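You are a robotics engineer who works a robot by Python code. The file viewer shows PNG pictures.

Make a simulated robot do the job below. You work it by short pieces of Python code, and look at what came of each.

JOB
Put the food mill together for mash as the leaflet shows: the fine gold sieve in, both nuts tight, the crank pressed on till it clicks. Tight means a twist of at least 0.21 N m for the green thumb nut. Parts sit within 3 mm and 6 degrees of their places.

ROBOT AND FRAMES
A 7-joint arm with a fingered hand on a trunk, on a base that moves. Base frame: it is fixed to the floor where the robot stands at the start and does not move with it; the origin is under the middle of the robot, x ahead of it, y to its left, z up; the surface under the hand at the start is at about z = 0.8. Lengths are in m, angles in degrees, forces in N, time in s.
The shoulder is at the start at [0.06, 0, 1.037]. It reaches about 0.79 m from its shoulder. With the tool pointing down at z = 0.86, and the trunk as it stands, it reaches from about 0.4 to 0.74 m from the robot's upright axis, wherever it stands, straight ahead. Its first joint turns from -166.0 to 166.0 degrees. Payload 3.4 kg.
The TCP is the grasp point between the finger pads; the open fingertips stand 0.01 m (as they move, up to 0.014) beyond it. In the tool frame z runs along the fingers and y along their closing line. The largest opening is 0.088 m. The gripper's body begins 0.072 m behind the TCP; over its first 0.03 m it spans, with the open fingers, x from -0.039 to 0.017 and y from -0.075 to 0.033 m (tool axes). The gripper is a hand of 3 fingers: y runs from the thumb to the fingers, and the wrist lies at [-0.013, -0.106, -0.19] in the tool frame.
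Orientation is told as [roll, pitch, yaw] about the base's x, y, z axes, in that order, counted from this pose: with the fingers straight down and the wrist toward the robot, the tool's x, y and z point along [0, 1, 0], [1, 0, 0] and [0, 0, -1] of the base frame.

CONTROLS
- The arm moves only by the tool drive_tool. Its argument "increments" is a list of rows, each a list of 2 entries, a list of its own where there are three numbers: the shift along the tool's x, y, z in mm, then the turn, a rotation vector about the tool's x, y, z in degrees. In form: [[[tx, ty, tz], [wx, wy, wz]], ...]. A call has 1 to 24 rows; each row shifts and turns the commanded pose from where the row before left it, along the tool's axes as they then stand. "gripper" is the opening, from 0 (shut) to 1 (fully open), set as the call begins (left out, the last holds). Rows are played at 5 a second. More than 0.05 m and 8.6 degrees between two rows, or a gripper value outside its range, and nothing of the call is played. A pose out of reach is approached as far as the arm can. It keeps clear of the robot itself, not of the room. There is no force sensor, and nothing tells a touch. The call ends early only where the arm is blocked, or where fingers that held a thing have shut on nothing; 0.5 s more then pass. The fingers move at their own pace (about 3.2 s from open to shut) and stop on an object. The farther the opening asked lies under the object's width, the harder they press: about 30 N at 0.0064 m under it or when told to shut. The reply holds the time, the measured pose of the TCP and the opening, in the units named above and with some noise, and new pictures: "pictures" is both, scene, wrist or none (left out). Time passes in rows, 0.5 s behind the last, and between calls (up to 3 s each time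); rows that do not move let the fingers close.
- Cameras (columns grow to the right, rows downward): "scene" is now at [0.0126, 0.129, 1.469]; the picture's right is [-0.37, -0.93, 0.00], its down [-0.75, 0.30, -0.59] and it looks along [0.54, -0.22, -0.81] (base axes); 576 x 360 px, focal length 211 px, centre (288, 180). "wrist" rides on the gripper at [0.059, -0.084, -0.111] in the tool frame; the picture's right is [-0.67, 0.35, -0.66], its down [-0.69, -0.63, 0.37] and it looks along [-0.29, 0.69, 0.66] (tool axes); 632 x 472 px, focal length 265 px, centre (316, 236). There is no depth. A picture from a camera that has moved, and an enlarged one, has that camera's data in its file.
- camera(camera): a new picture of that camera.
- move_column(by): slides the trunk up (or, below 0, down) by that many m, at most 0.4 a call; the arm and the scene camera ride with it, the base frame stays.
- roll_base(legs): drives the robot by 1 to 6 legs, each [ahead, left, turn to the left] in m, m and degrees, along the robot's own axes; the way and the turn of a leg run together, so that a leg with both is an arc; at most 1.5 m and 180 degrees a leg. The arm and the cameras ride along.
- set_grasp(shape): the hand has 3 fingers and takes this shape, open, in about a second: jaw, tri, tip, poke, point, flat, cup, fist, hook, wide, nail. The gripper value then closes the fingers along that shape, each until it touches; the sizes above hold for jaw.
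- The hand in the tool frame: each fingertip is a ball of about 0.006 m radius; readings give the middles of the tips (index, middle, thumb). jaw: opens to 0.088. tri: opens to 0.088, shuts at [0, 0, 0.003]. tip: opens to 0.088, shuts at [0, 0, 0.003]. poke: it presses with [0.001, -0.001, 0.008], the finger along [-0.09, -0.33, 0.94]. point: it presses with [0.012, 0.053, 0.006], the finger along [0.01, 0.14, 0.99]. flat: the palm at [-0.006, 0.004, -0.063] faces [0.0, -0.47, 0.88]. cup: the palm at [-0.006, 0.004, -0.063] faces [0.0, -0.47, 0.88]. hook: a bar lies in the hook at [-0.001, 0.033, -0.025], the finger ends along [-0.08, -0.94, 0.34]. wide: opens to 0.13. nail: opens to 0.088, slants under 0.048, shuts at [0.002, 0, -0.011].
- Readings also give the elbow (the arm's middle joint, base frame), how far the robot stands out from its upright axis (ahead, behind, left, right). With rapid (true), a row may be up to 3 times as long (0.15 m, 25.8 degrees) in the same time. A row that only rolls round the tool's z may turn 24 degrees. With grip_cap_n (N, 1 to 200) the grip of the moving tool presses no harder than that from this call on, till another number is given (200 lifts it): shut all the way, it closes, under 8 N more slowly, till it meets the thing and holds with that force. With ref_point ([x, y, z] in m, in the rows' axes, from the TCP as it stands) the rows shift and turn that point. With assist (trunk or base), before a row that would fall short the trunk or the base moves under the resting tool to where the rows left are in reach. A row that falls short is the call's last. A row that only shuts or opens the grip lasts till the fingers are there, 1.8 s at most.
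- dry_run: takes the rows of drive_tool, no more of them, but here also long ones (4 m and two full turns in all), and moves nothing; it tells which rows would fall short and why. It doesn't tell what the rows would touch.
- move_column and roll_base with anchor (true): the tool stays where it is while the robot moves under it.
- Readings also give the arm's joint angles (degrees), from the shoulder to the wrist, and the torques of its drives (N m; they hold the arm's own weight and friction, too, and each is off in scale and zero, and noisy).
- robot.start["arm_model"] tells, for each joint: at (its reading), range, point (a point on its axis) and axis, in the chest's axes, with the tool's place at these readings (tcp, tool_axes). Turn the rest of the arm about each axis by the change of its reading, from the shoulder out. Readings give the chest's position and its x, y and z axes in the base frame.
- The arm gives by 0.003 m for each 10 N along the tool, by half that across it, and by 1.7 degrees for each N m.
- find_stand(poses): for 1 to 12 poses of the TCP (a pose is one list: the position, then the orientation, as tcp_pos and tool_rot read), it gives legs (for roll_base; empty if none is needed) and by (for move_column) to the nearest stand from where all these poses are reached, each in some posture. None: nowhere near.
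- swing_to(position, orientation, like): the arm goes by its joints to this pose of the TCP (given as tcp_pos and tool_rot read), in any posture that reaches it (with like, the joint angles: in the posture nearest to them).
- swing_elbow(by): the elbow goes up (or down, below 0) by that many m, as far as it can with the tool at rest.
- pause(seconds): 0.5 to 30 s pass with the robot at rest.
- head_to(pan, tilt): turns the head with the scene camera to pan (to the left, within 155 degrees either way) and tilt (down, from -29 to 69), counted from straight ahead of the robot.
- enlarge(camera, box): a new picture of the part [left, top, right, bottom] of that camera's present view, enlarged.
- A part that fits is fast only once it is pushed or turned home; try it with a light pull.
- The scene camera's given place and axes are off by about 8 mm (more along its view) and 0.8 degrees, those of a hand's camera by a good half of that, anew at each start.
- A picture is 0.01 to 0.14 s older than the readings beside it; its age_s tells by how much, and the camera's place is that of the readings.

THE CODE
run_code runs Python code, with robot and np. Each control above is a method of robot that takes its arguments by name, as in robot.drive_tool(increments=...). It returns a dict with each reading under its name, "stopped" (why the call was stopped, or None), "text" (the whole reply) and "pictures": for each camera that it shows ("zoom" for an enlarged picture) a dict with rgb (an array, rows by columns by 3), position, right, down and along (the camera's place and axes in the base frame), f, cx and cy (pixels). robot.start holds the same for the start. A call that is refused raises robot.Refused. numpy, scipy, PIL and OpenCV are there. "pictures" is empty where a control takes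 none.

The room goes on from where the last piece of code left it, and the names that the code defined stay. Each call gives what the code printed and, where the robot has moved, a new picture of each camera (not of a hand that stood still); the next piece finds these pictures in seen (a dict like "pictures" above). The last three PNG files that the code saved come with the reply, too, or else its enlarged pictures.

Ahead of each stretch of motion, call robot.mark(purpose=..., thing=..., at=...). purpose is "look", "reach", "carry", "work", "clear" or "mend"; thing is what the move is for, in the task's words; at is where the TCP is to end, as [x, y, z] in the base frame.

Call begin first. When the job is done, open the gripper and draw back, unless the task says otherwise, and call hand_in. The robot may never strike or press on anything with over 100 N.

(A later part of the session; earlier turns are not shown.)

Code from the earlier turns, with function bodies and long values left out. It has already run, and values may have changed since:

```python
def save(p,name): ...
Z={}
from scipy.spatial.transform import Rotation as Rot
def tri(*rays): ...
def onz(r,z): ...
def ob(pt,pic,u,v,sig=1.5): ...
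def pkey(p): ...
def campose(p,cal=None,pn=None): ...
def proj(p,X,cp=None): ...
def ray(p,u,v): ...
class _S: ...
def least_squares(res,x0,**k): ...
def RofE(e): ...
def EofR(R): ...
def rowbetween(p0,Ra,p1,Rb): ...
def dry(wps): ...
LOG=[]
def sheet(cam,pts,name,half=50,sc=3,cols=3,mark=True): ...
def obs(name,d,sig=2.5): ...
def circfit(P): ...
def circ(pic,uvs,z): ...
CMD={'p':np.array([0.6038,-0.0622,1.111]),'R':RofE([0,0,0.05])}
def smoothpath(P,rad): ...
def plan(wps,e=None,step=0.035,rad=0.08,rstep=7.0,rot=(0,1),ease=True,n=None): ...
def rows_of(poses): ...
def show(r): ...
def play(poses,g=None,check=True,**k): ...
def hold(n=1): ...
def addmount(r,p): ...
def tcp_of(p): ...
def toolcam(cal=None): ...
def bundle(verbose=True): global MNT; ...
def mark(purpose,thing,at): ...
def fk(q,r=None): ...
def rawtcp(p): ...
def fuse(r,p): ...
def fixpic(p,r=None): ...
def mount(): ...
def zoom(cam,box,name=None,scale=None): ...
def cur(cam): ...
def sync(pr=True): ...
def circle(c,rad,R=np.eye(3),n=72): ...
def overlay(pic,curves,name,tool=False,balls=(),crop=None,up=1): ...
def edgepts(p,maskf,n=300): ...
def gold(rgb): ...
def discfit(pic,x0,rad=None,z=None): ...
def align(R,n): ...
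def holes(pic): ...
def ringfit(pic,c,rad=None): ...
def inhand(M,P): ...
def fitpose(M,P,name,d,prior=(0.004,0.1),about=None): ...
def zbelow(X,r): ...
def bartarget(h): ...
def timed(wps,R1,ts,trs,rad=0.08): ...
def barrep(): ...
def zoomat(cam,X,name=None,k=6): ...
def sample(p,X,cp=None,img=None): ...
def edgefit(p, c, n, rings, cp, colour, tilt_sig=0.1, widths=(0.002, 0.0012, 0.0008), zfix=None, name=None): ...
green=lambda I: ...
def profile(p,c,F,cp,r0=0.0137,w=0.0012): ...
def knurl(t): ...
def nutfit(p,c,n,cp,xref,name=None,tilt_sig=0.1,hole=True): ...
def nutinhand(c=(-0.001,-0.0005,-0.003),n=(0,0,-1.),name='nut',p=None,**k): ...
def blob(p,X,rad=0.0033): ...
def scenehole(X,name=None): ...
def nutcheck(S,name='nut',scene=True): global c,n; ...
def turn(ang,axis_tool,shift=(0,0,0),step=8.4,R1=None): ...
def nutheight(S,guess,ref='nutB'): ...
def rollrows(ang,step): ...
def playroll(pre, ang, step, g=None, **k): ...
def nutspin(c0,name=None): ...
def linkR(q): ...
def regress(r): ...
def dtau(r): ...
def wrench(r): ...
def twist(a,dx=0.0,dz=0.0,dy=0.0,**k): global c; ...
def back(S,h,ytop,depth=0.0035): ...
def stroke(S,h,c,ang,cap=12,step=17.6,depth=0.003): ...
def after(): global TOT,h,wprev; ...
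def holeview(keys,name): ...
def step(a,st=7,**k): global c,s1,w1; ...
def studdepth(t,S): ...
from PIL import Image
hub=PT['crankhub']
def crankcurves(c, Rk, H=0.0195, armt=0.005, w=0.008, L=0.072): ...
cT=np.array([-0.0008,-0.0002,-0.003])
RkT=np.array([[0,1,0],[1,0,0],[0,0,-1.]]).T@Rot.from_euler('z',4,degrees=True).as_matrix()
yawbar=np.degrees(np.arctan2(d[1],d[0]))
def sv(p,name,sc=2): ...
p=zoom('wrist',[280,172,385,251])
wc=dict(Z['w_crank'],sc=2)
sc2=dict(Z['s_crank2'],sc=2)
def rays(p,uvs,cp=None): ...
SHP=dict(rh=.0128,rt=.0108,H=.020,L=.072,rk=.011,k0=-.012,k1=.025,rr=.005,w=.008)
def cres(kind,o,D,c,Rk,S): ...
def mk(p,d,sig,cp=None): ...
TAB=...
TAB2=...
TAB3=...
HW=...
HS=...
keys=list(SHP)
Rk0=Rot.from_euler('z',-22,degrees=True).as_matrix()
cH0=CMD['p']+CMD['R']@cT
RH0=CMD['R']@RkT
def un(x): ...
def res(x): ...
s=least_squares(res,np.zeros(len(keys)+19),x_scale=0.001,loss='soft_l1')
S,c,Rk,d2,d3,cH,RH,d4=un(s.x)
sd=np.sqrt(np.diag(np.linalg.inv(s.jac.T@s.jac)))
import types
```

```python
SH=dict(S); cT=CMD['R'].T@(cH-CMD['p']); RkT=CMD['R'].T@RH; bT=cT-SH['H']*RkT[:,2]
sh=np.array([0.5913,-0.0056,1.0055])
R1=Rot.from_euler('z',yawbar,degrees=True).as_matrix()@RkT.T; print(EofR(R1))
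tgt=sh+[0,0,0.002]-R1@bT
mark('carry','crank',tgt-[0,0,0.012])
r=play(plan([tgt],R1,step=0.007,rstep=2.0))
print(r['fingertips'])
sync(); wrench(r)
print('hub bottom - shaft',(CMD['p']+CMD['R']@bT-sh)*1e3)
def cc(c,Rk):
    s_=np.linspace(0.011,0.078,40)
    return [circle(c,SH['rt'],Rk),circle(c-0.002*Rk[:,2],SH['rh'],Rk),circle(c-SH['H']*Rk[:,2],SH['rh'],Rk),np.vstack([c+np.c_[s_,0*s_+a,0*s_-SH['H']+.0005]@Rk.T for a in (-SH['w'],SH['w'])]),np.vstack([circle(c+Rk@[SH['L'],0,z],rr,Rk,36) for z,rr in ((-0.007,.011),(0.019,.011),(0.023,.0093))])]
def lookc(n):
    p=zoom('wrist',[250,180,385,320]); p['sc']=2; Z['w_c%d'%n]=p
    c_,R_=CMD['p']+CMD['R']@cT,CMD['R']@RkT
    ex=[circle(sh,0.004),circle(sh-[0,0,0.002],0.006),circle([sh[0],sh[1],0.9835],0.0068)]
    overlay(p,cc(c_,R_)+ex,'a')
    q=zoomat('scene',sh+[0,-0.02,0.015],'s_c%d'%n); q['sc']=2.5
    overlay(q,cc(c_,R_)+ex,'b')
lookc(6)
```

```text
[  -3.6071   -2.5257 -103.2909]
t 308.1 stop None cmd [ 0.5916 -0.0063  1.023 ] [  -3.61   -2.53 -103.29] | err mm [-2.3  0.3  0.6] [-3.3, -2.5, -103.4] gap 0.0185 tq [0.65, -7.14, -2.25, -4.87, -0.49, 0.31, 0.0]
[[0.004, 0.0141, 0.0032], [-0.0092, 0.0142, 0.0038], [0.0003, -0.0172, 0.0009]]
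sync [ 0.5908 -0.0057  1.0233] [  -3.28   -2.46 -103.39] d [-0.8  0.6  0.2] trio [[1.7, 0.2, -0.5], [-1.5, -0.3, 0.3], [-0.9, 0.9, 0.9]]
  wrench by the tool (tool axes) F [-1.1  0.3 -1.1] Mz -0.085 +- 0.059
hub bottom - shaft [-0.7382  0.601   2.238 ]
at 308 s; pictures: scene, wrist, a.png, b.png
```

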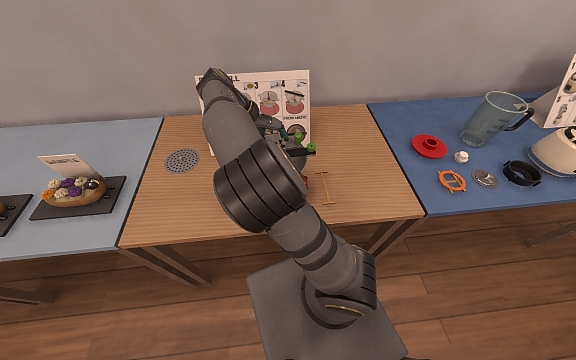

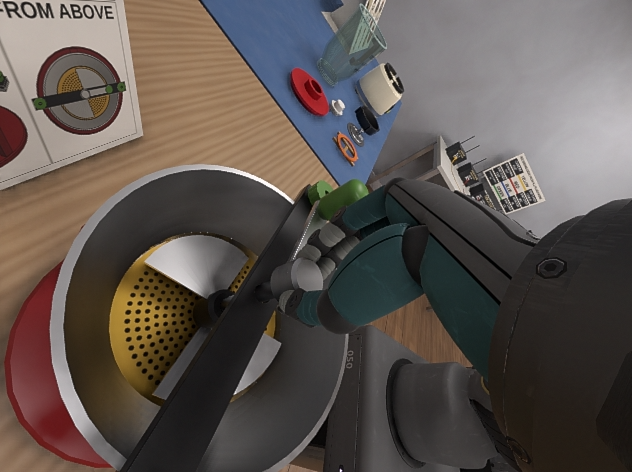

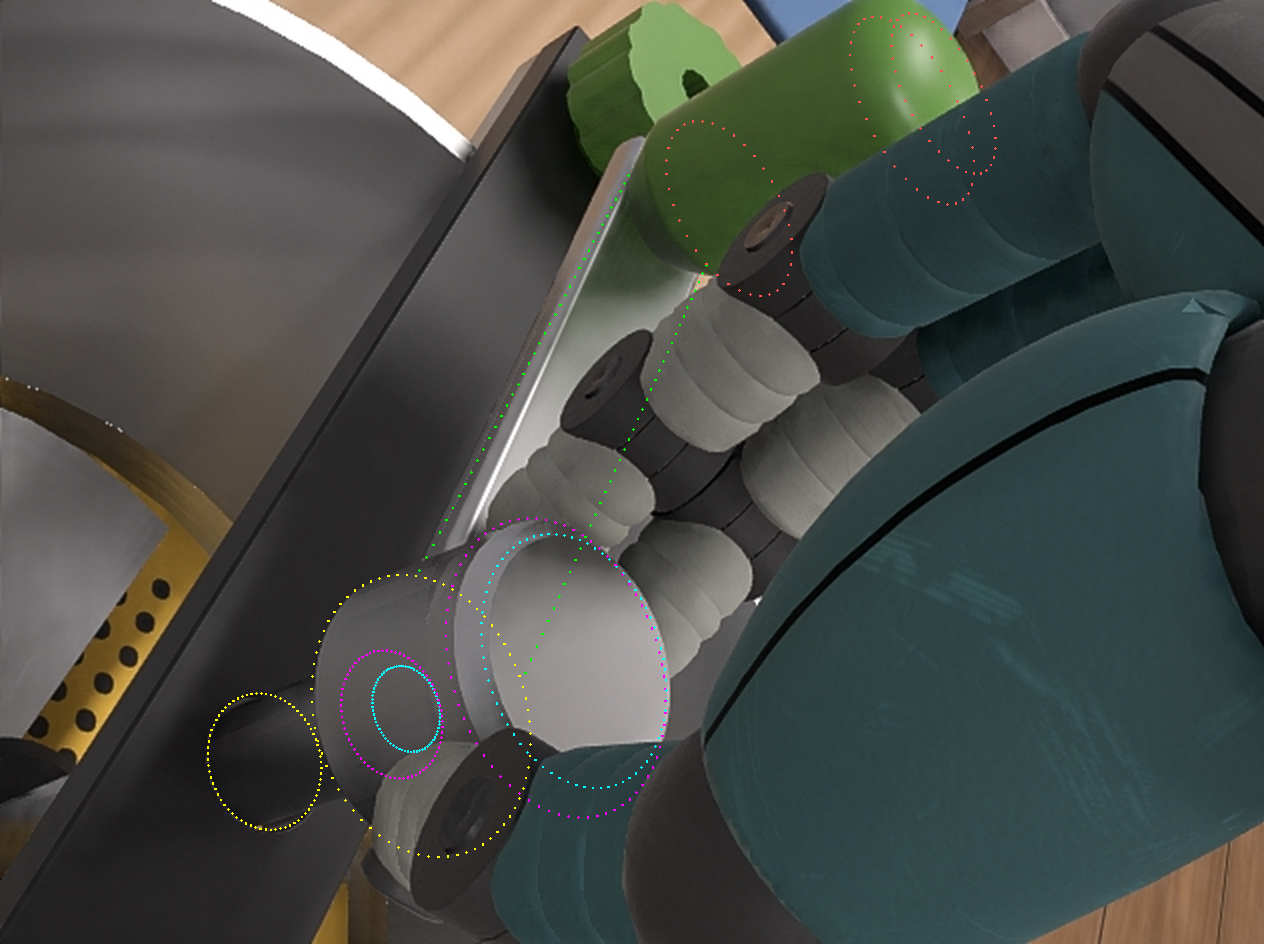

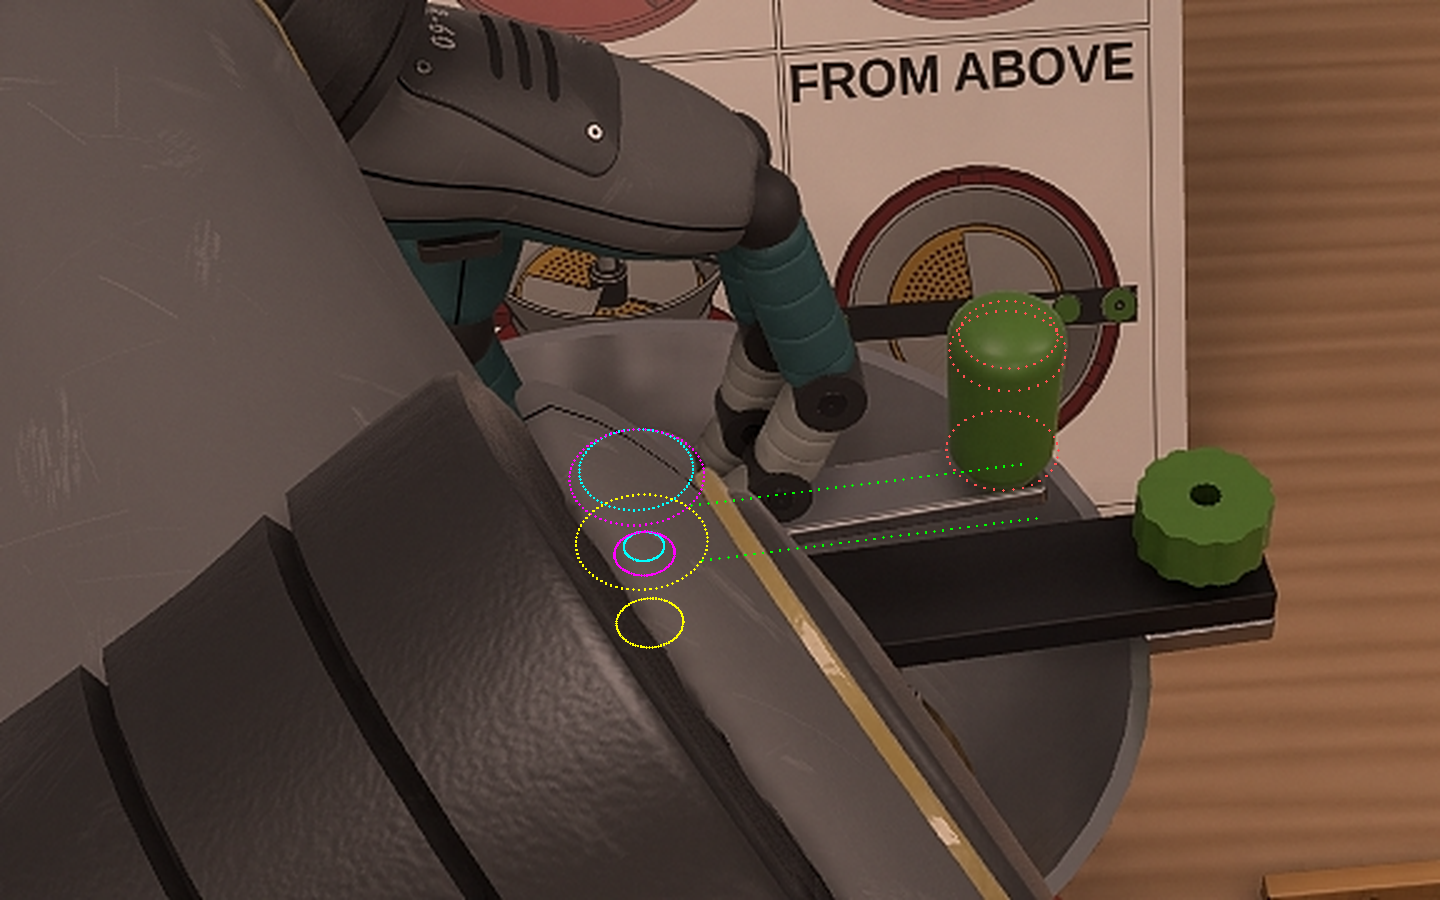

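```python
def fitcrank(n,dw,ds,c0=None,R0=None,pr=0.001):
    c0=CMD['p']+CMD['R']@cT if c0 is None else c0; R0=CMD['R']@RkT if R0 is None else R0
    A=mk(Z['w_c%d'%n],dw,.0003) if dw else []; B=mk(Z['s_c%d'%n],ds,.0005) if ds else []
    def f(x):
        c_=c0+x[:3]; R_=R0@Rot.from_rotvec(x[3:6]).as_matrix()
        r=[cres(k,o,D,c_,R_,SH)/s_ for k,o,D,s_ in A]+[cres(k,o,D,c_+x[6:9],R_,SH)/s_ for k,o,D,s_ in B]
        return np.concatenate(r+[x[:3]/pr,x[3:6]/0.1,x[6:9]/0.0008])
    s_=least_squares(f,np.zeros(9)); x=s_.x; c_=c0+x[:3]; R_=R0@Rot.from_rotvec(x[3:6]).as_matrix(); sd=np.sqrt(np.diag(np.linalg.inv(s_.jac.T@s_.jac)))
    print('cost',round(s_.cost,1),'shift',np.round(x[:3]*1e3,2),'rot',np.round(np.degrees(x[3:6]),2),'+-',np.round(np.degrees(sd[3:6]),2),'scene off',np.round(x[6:]*1e3,1))
    print('top',c_,'bottom-shaft mm',np.round((c_-SH['H']*R_[:,2]-sh)*1e3,2),'up',R_[:,2],'yaw',round(np.degrees(np.arctan2(R_[1,0],R_[0,0])),1))
    return c_,R_
cH,RH=fitcrank(6,{'top':[(489,625),(560,534),(670,690),(640,585)],'cham':[(454,630),(535,520),(478,735)],'bot':[(314,690),(340,605),(330,770)],'armL':[(600,175),(505,385),(432,555)],'knob':[(977,88),(945,18),(850,3),(745,62),(665,115)]},{'knob':[(1005,291),(947,345),(1066,340),(1002,489),(1058,430),(948,430)],'armR':[(800,543),(1045,499)]})
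```

```text
cost 10.8 shift [-0.34  0.06  0.4 ] rot [1.07 0.02 2.52] +- [0.5  0.3  0.22] scene off [-0.2 -0.4  0. ]
top [ 0.5901 -0.0049  1.0279] bottom-shaft mm [-0.71  0.6   2.64] up [-0.0243  0.0033  0.9997] yaw -99.2
at 308 s; pictures: none, as the robot has not moved
```

```python
cT=CMD['R'].T@(cH-CMD['p']); RkT=CMD['R'].T@RH; bT=cT-SH['H']*RkT[:,2]
R1=Rot.from_euler('z',yawbar+1.0,degrees=True).as_matrix()@RkT.T; print(EofR(R1))
tgt=sh+[0,0,-0.009]-R1@bT
mark('work','crank',tgt-[0,0,0.006])
r=play(plan([tgt],R1,step=0.004,rstep=1.5,rot=(0,0.5)))
TRUE=CMD['p'].copy()
print(r['fingertips'])
sync(); wrench(r)
print('hub bottom - shaft',(CMD['p']+CMD['R']@bT-sh)*1e3)
lookc(7)
```

```text
[  -4.6773   -2.5977 -104.7657]
t 309.4 stop None cmd [ 0.5919 -0.0064  1.0116] [  -4.68   -2.6  -104.77] | err mm [ 0.1 -0.4 -0.6] [-4.7, -2.7, -104.6] gap 0.0188 tq [0.29, -7.73, -2.64, -4.07, -0.5, 0.19, 0.06]
[[0.004, 0.0141, 0.0032], [-0.0092, 0.0142, 0.0038], [0.0003, -0.0172, 0.0009]]
sync [ 0.5925 -0.007   1.0112] [  -4.7    -2.67 -104.58] d [ 0.6 -0.7 -0.4] trio [[0.5, 0.6, 0.4], [-0.5, 0.2, -0.2], [-0.9, 0.2, 0.7]]
  wrench by the tool (tool axes) F [-1.1  1.3  0.6] Mz -0.109 +- 0.059
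hub bottom - shaft [ 0.6241 -0.6703 -9.4156]
at 309 s; pictures: scene, wrist, a.png, b.png
```

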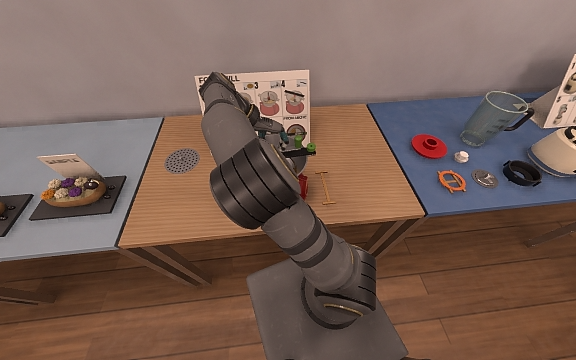

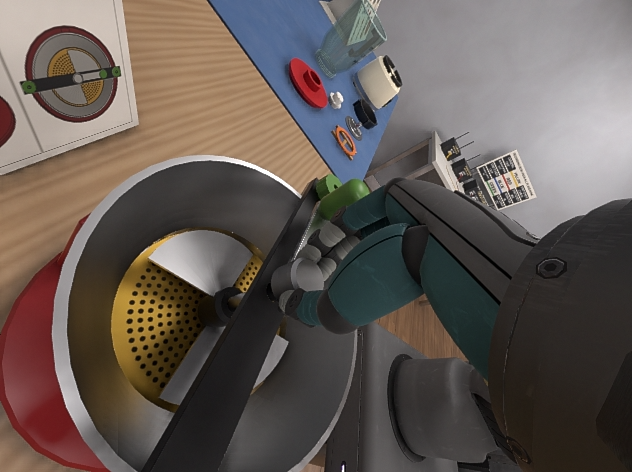

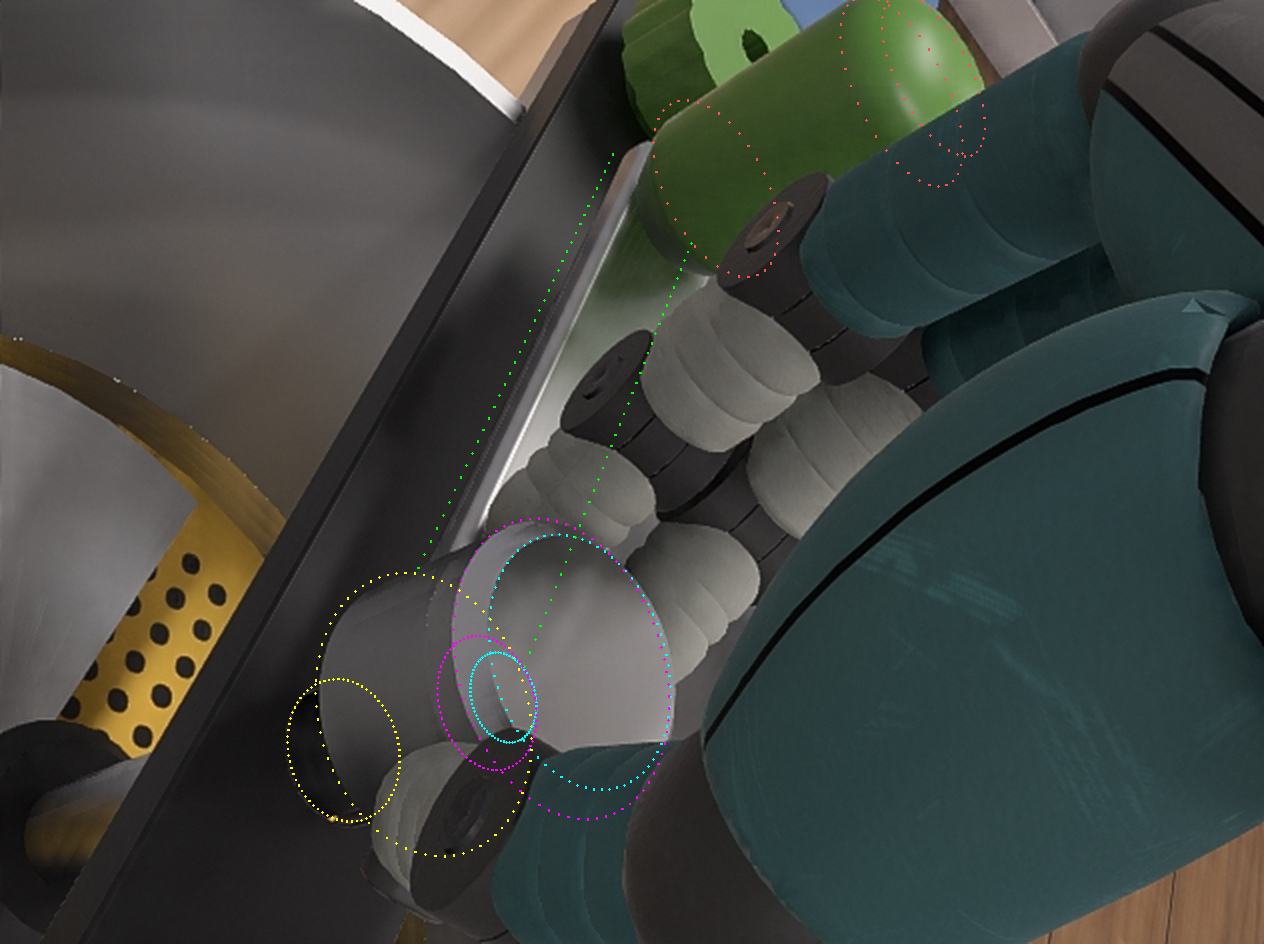

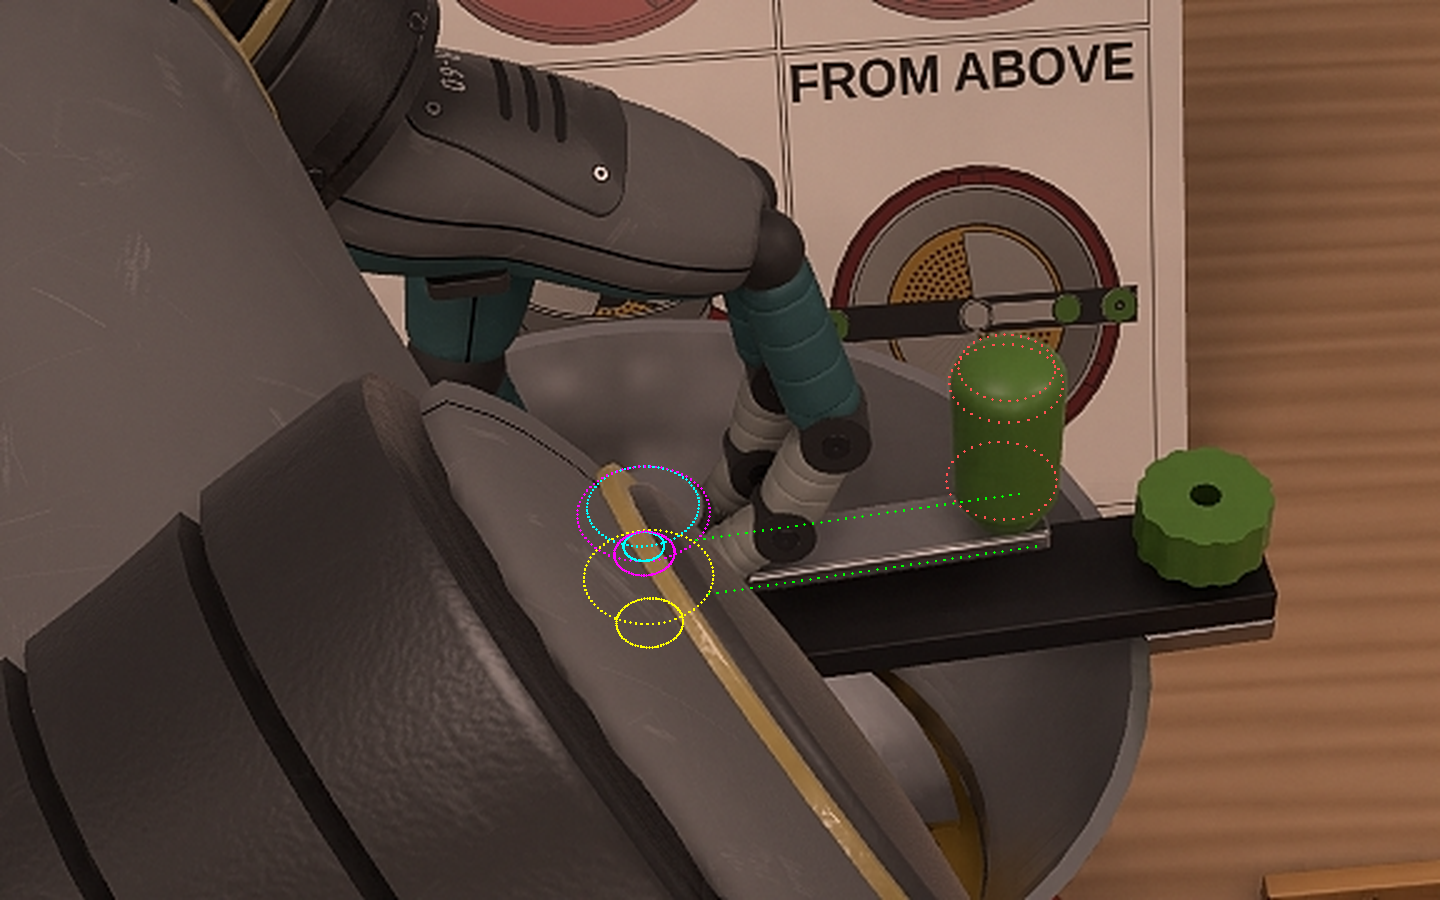

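```python
def meas(n,look=True):
    r=LOG[-1]; keep=(CMD['p'].copy(),CMD['R'].copy()); sync(False); w=wrench(r)
    print('tips',r['fingertips']); print('lag mm',np.round((CMD['p']-keep[0])*1e3,1),'F base',np.round(CMD['R']@w[:3],1),'hub bottom - shaft',np.round((CMD['p']+CMD['R']@bT-sh)*1e3,1))
    if look: lookc(n)
    out=(CMD['p'].copy(),CMD['R'].copy()); CMD['p'],CMD['R']=keep; return out
def knobtop(n):
    q=Z['s_c%d'%n]; im=q['rgb'].astype(float); g=im[...,1]-im[...,0]
    prof=g[120:175,398:408].mean(1); lo,hi=prof[:8].mean(),prof[-8:].mean(); 
    k=np.where(prof>0)[0][0]; v=120+k-prof[k]/(prof[k]-prof[k-1])
    b=im[195:245,340:380].sum(2); pk=[]
    for j in range(b.shape[1]):
        c_=b[:,j]; k=int(np.argmax(c_[1:-1]))+1; w=c_[k-1:k+2]-c_[k-1:k+2].min(); pk.append(195+(w*np.arange(k-1,k+2)).sum()/w.sum())
    print(n,'knob top row',round(v,2),'arm glint row',round(np.mean(pk),2),round(np.std(pk),2))
tgt=CMD['p']+[-0.0003,0.0004,-0.008]
mark('work','crank',tgt)
r=play(plan([tgt],None,step=0.003))
meas(8); knobtop(7); knobtop(8)
q=Z['s_c8']; print('px per mm',(proj(q,[0.58,-0.06,1.0])-proj(q,[0.58,-0.06,1.001]))/2.5)
```

```text
t 310.4 stop None cmd [ 0.5922 -0.0066  1.0032] [  -4.7    -2.67 -104.58] | err mm [-1.2  0.4  1.8] [-4.6, -2.7, -104.6] gap 0.0188 tq [0.9, -6.05, -1.81, -2.77, 0.07, 0.15, -0.07]
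  wrench by the tool (tool axes) F [-1.2  1.5  5.8] Mz -0.163 +- 0.059
tips [[0.004, 0.0141, 0.0032], [-0.0099, 0.0125, 0.0033], [-0.0009, -0.0167, 0.0022]]
lag mm [-0.6  0.6  2.8] F base [-2.  -1.3 -5.6] hub bottom - shaft [ -0.3   0.3 -14.6]
7 knob top row 133.84 arm glint row 222.19 1.78
8 knob top row 143.58 arm glint row 229.18 1.72
px per mm [-0.0303  1.4141]
at 310 s; pictures: scene, wrist, a.png, b.png
```

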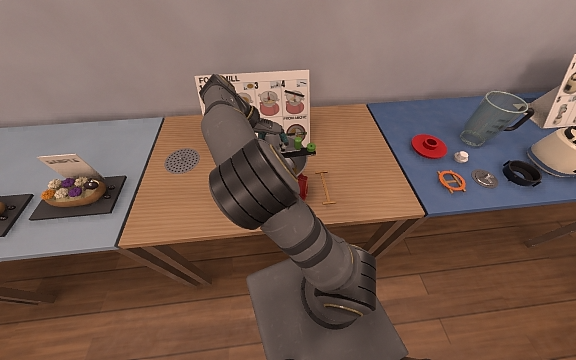

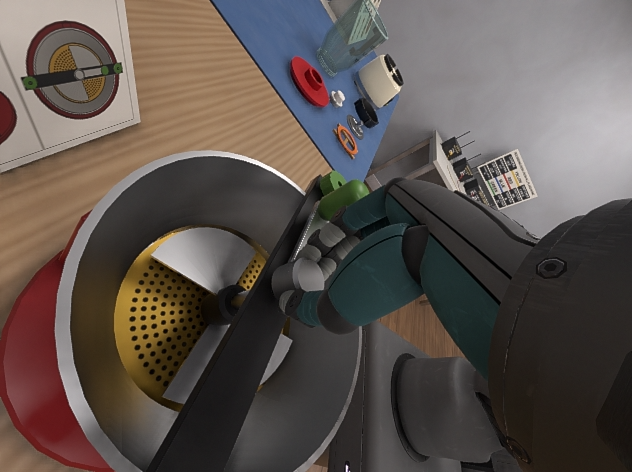

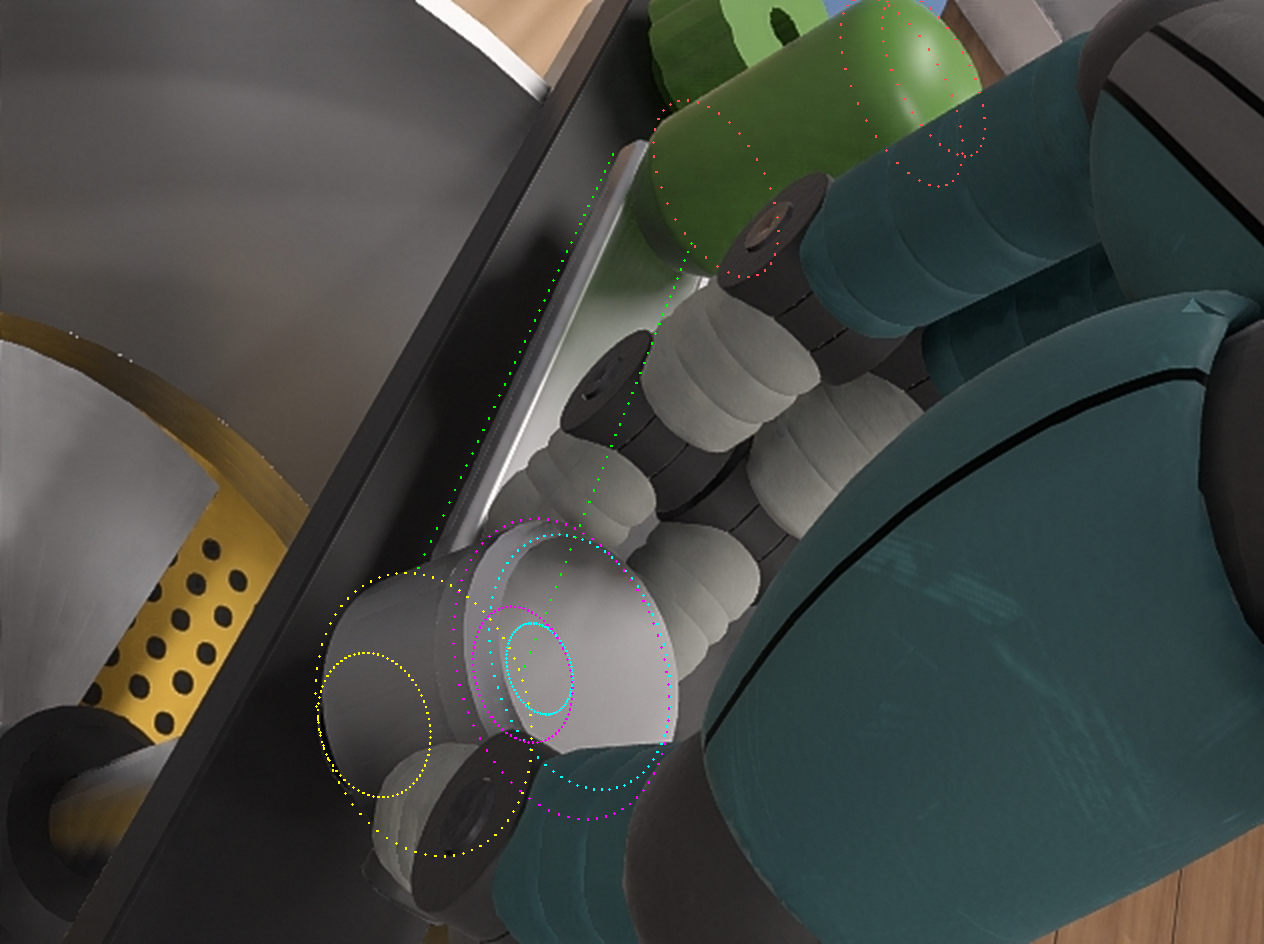

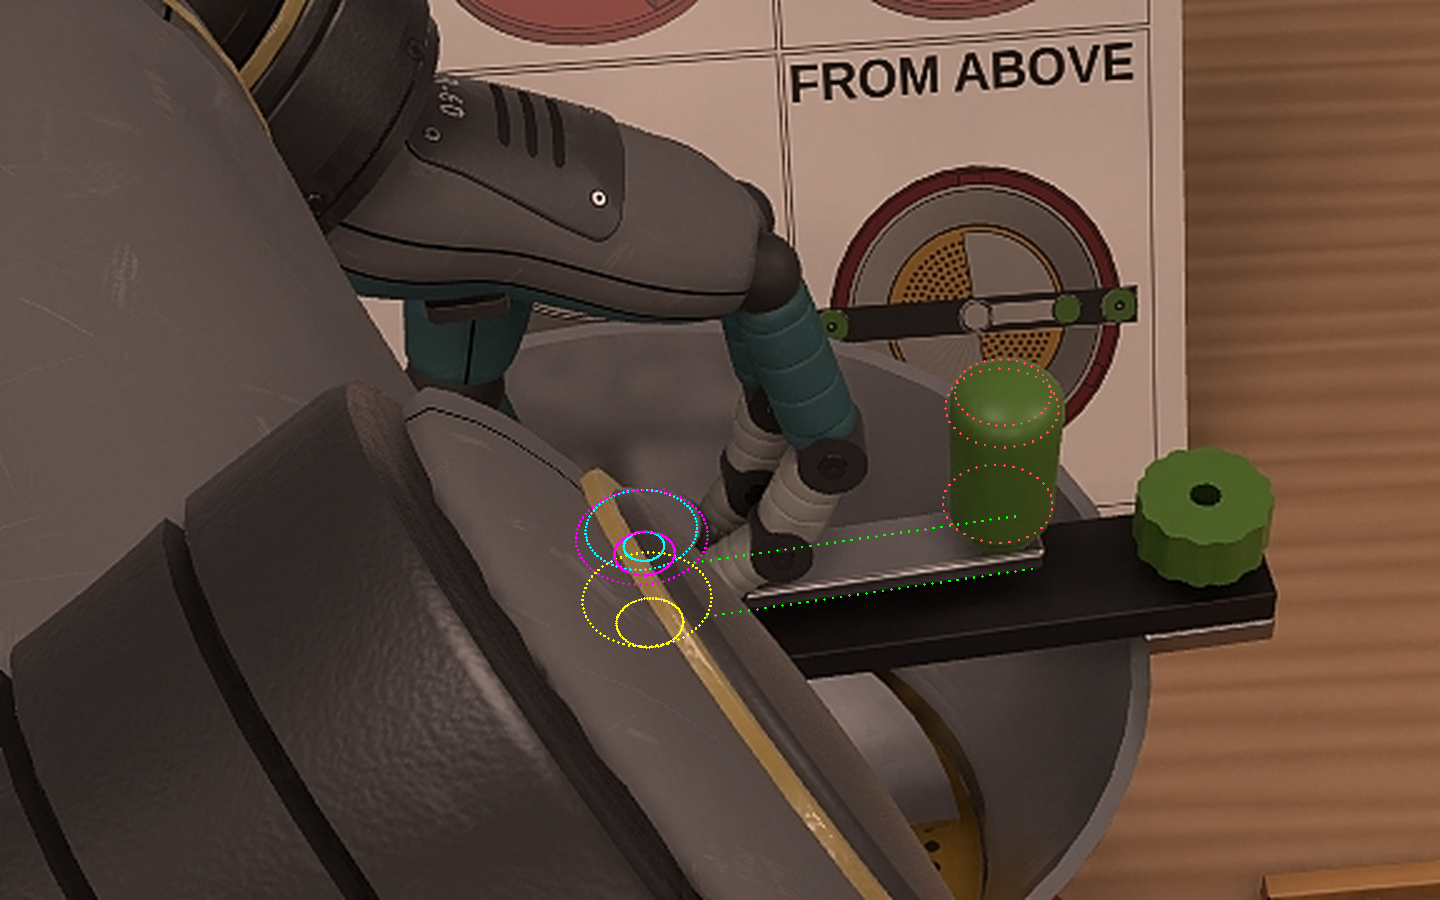

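```python
S_,c_,Rk_,_,_,cH5,RH5,_=un(s.x)
for k,o,D,_ in mk(Z['w_c5a'],{'seam':[(555,450),(570,355),(583,600),(566,530)]},1):
    o_=RH5.T@(o-cH5); D_=D@RH5
    for d_ in D_:
        a=d_[0]**2+d_[1]**2; b=o_[0]*d_[0]+o_[1]*d_[1]; c2=o_[0]**2+o_[1]**2-SH['rh']**2; t=(-b-np.sqrt(b*b-a*c2))/a; print('seam',np.round((o_+t*d_)*1e3,2))
tgt=CMD['p']+[0.0002,0.0001,-0.0045]
mark('work','crank',tgt)
ps=plan([tgt],None,step=0.0015)
r=play(ps+[ps[-1]],grip_cap_n=26)
meas(9); knobtop(9)
```

```text
seam [-6.37 11.33 -5.27]
seam [-1.69 12.89 -5.29]
seam [-11.3    6.42  -5.52]
seam [-9.36  9.02 -5.15]
t 312.1 stop None cmd [ 0.5924 -0.0065  0.9987] [  -4.7    -2.67 -104.58] | err mm [-0.3 -0.6  8. ] [-4.3, -3.0, -104.4] gap 0.0173 tq [-0.51, -5.09, 0.2, 0.03, 1.52, -0.02, -0.16]
  wrench by the tool (tool axes) F [-2.4 -0.2 15.6] Mz -0.16 +- 0.059
tips [[0.0064, 0.0137, 0.0019], [-0.0099, 0.0125, 0.0033], [0.0002, -0.0174, 0.0026]]
lag mm [-0.5 -0.1  7.3] F base [ -3.6   0.3 -15.4] hub bottom - shaft [  0.1  -0.4 -14.7]
9 knob top row 135.13 arm glint row 222.11 2.4
at 312 s; pictures: scene, wrist, a.png, b.png
```

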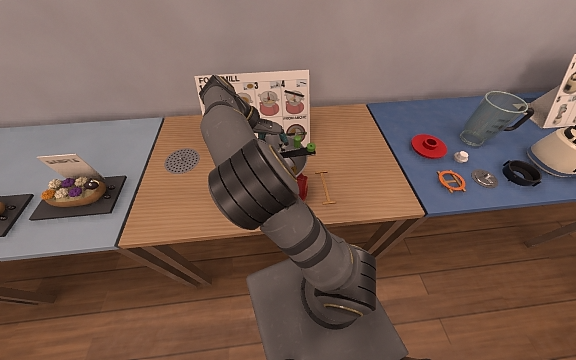

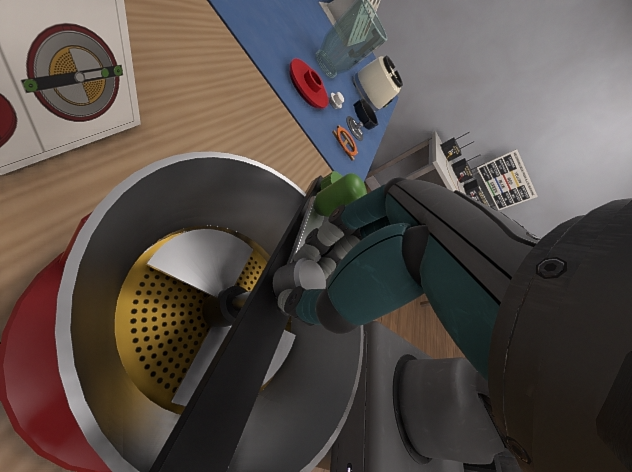

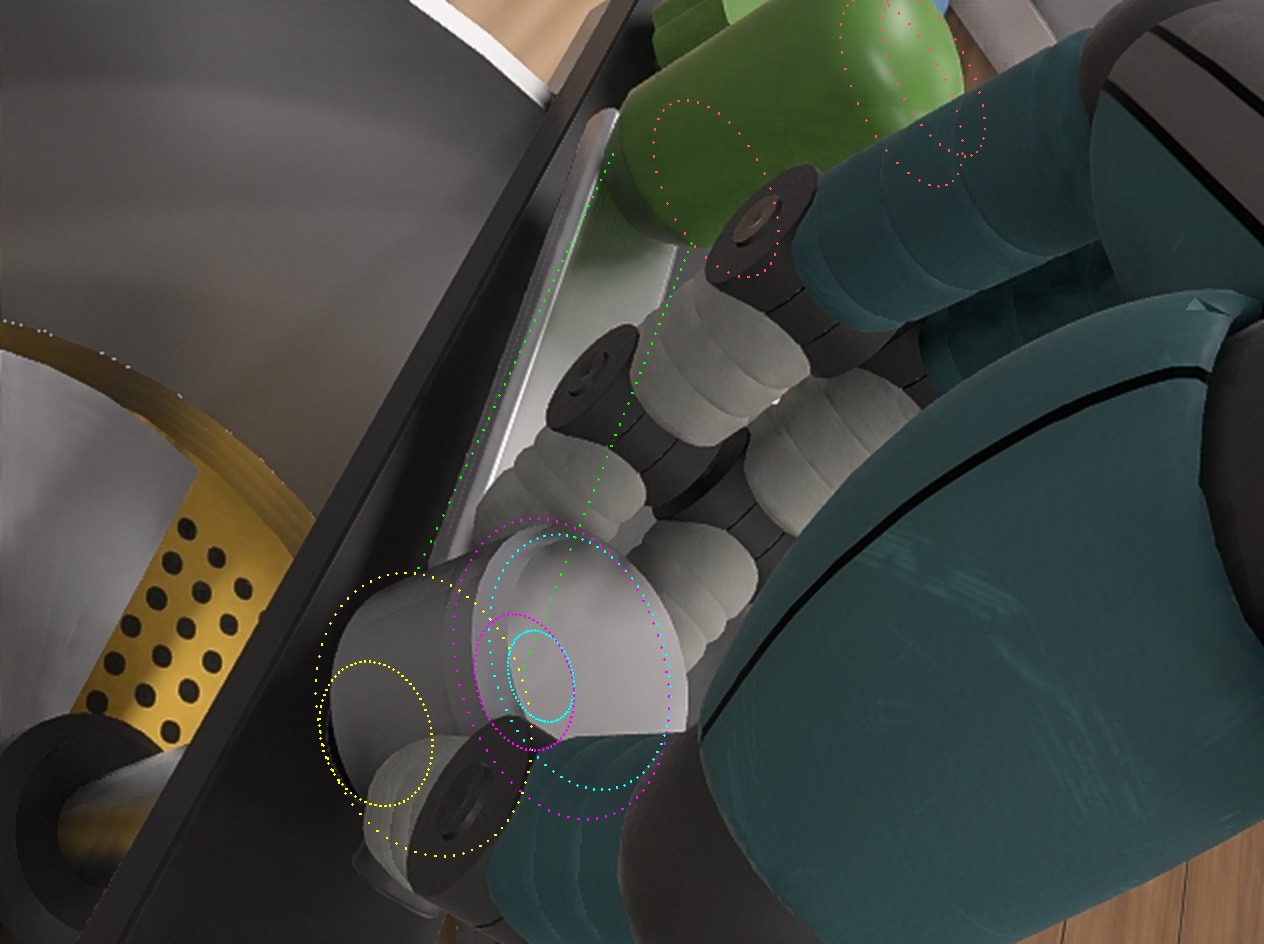

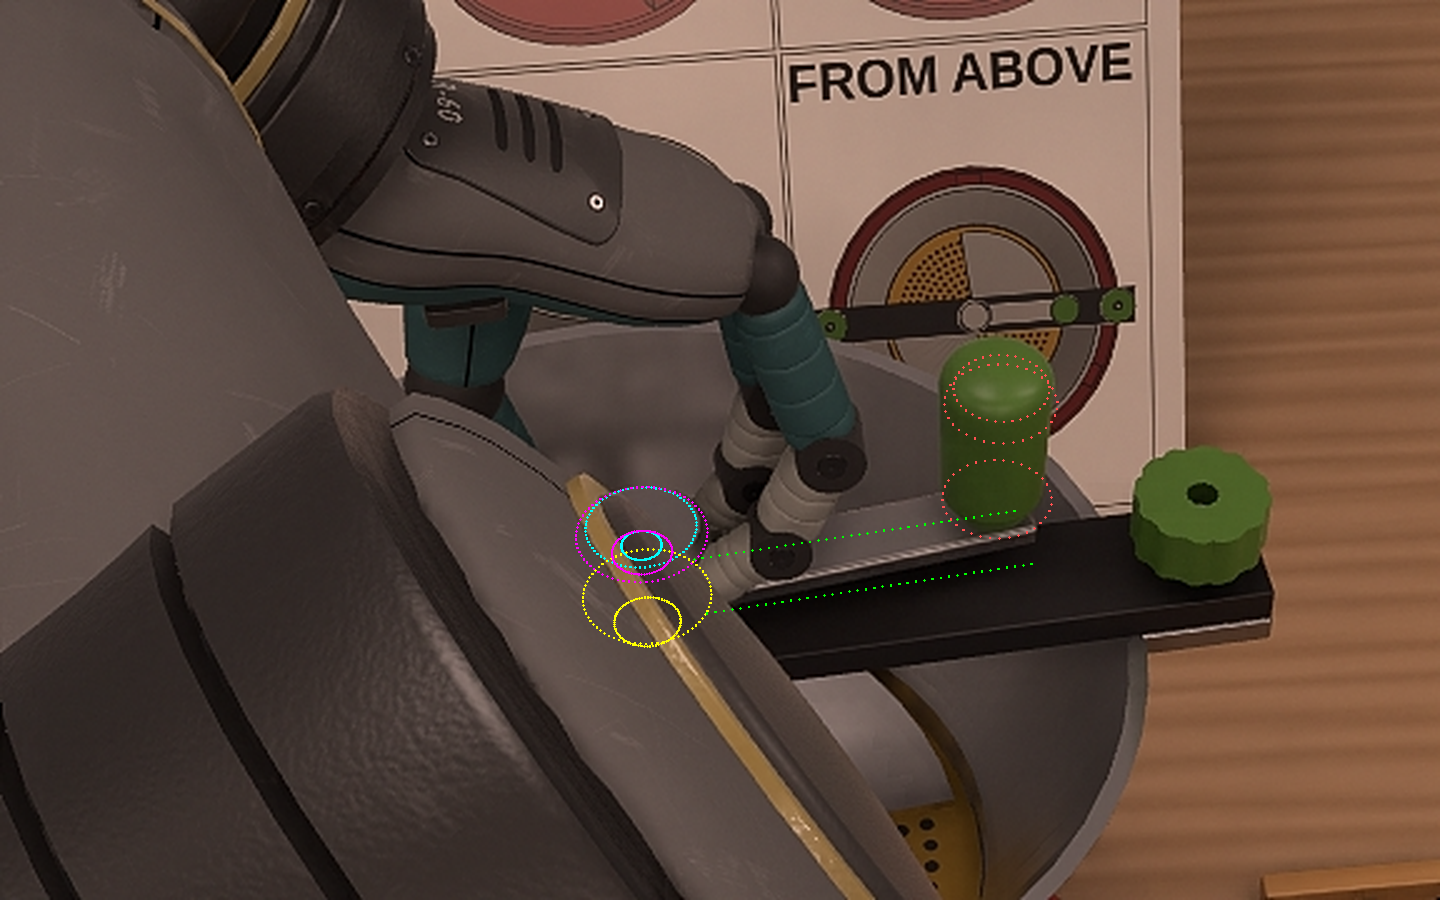

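```python
c0=sh+[0,0,0.0055]; R0=Rot.from_euler('z',yawbar+3,degrees=True).as_matrix()
c9,R9=fitcrank(9,{'top':[(507,630),(575,536),(688,700),(665,605)],'cham':[(472,625),(548,524),(490,715)],'bot':[(329,700),(355,612),(345,775)],'armL':[(585,135),(430,565),(510,345)],'knob':[(963,75),(940,12),(770,3),(680,58),(632,92)]},{'knob':[(995,338),(939,385),(1055,385),(943,480),(1047,480),(990,528)],'armR':[(740,608),(1033,543)]},c0,R0,0.002)
c8,R8=fitcrank(8,{'top':[(499,630),(565,534),(679,695),(650,595)],'cham':[(464,630),(540,520),(486,730)],'bot':[(321,700),(347,608),(337,775)],'armL':[(617,155),(437,563),(530,350)],'knob':[(982,88),(945,15),(860,3),(745,67),(668,119)]},{'knob':[(1005,359),(949,410),(1064,410),(951,500),(1056,500),(1000,551)],'armR':[(765,608),(1040,566)]},c0,R0,0.002)
sv(Z['w_c9'],'a'); sv(Z['w_c8'],'b')
```

```text
cost 7.8 shift [-0.98 -0.09  0.74] rot [-0.03  0.16  2.63] +- [0.52 0.3  0.23] scene off [-0.2 -0.4  0. ]
top [ 0.5903 -0.0057  1.0117] bottom-shaft mm [ -0.99  -0.03 -13.51] up [ 0.0002 -0.0029  1.    ] yaw -96.0
cost 10.2 shift [-0.64  0.55  0.39] rot [ 0.02  0.22 -1.97] +- [0.49 0.32 0.22] scene off [-0.2 -0.8  0.1]
top [ 0.5907 -0.005   1.0114] bottom-shaft mm [ -0.62   0.62 -13.85] up [-0.0009 -0.0036  1.    ] yaw -100.6
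at 312 s; pictures: a.png, b.png
```

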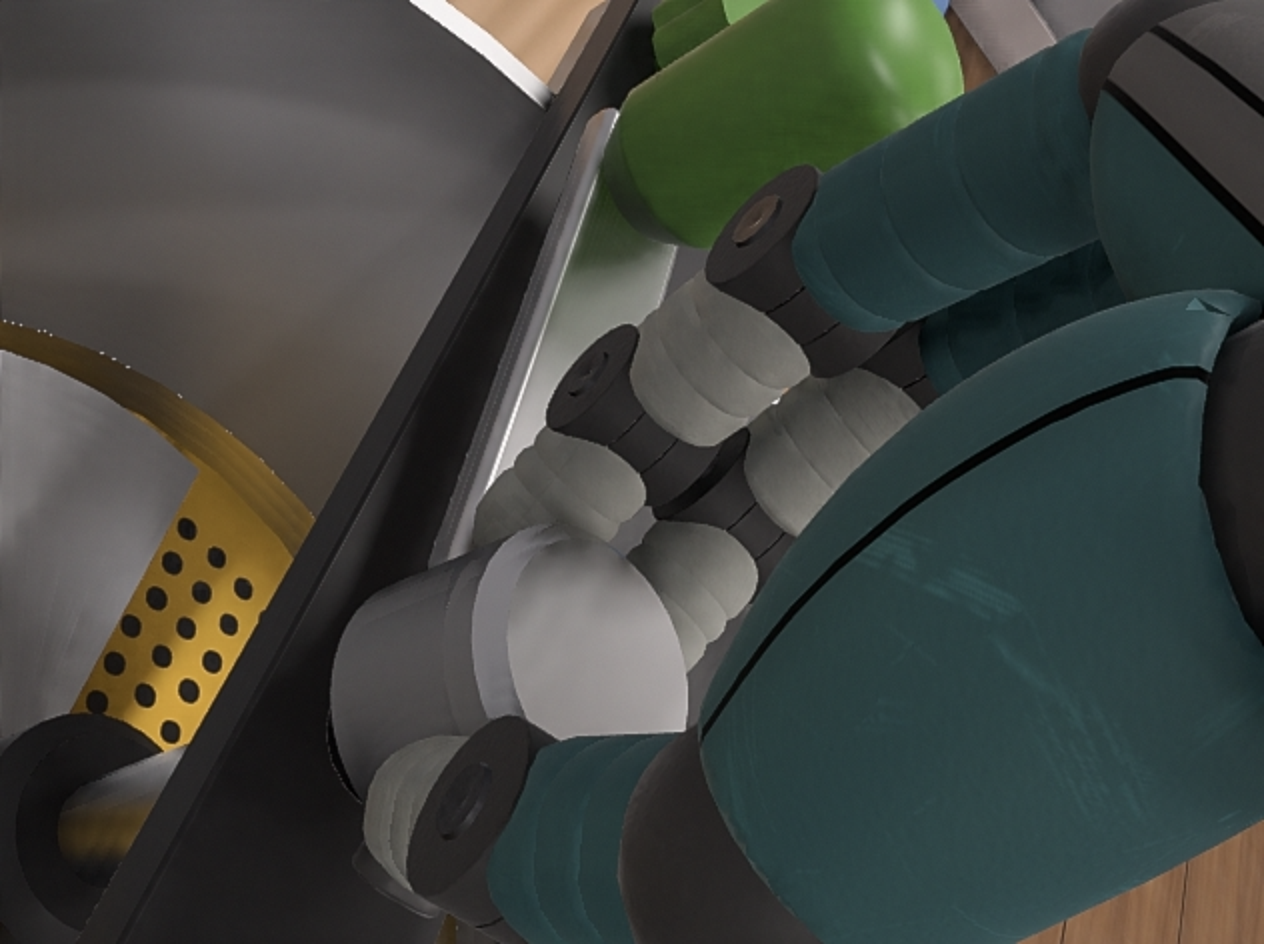

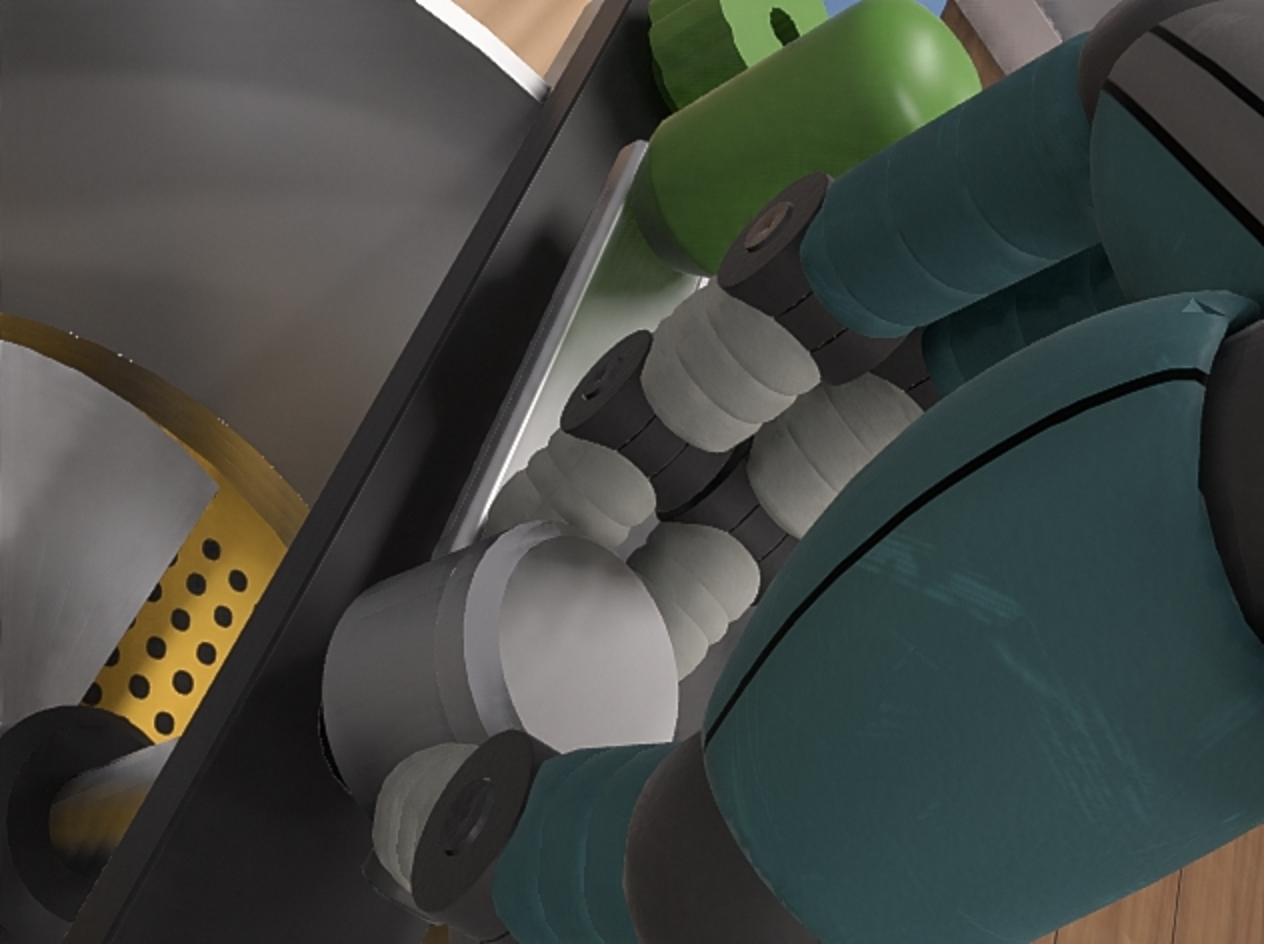

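```python
ps=turn(-4.0,bT,shift=(0.0008,0,-0.005),step=1.5)
mark('work','crank',ps[-1][0])
r=play(ps+[ps[-1]])
meas(10); knobtop(10)
```

```text
t 313.4 stop None cmd [ 0.5932 -0.0065  0.9937] [ 175.75   -3.35 -117.21] | err mm [-0.9 -1.6 12.2] [-4.1, -3.2, -108.4] gap 0.0178 tq [-0.82, -3.16, 1.81, 2.11, 2.81, -0.46, -0.27]
  wrench by the tool (tool axes) F [-2.  -1.2 25. ] Mz -0.155 +- 0.059
tips [[0.0056, 0.0116, 0.0031], [-0.0099, 0.0125, 0.0033], [-0.0016, -0.0168, 0.0025]]
lag mm [-0.2 -0.6 11.6] F base [ -3.7   1.1 -24.9] hub bottom - shaft [  1.2  -0.9 -15.3]
10 knob top row 135.28 arm glint row 222.05 2.45
at 313 s; pictures: scene, wrist, a.png, b.png
```

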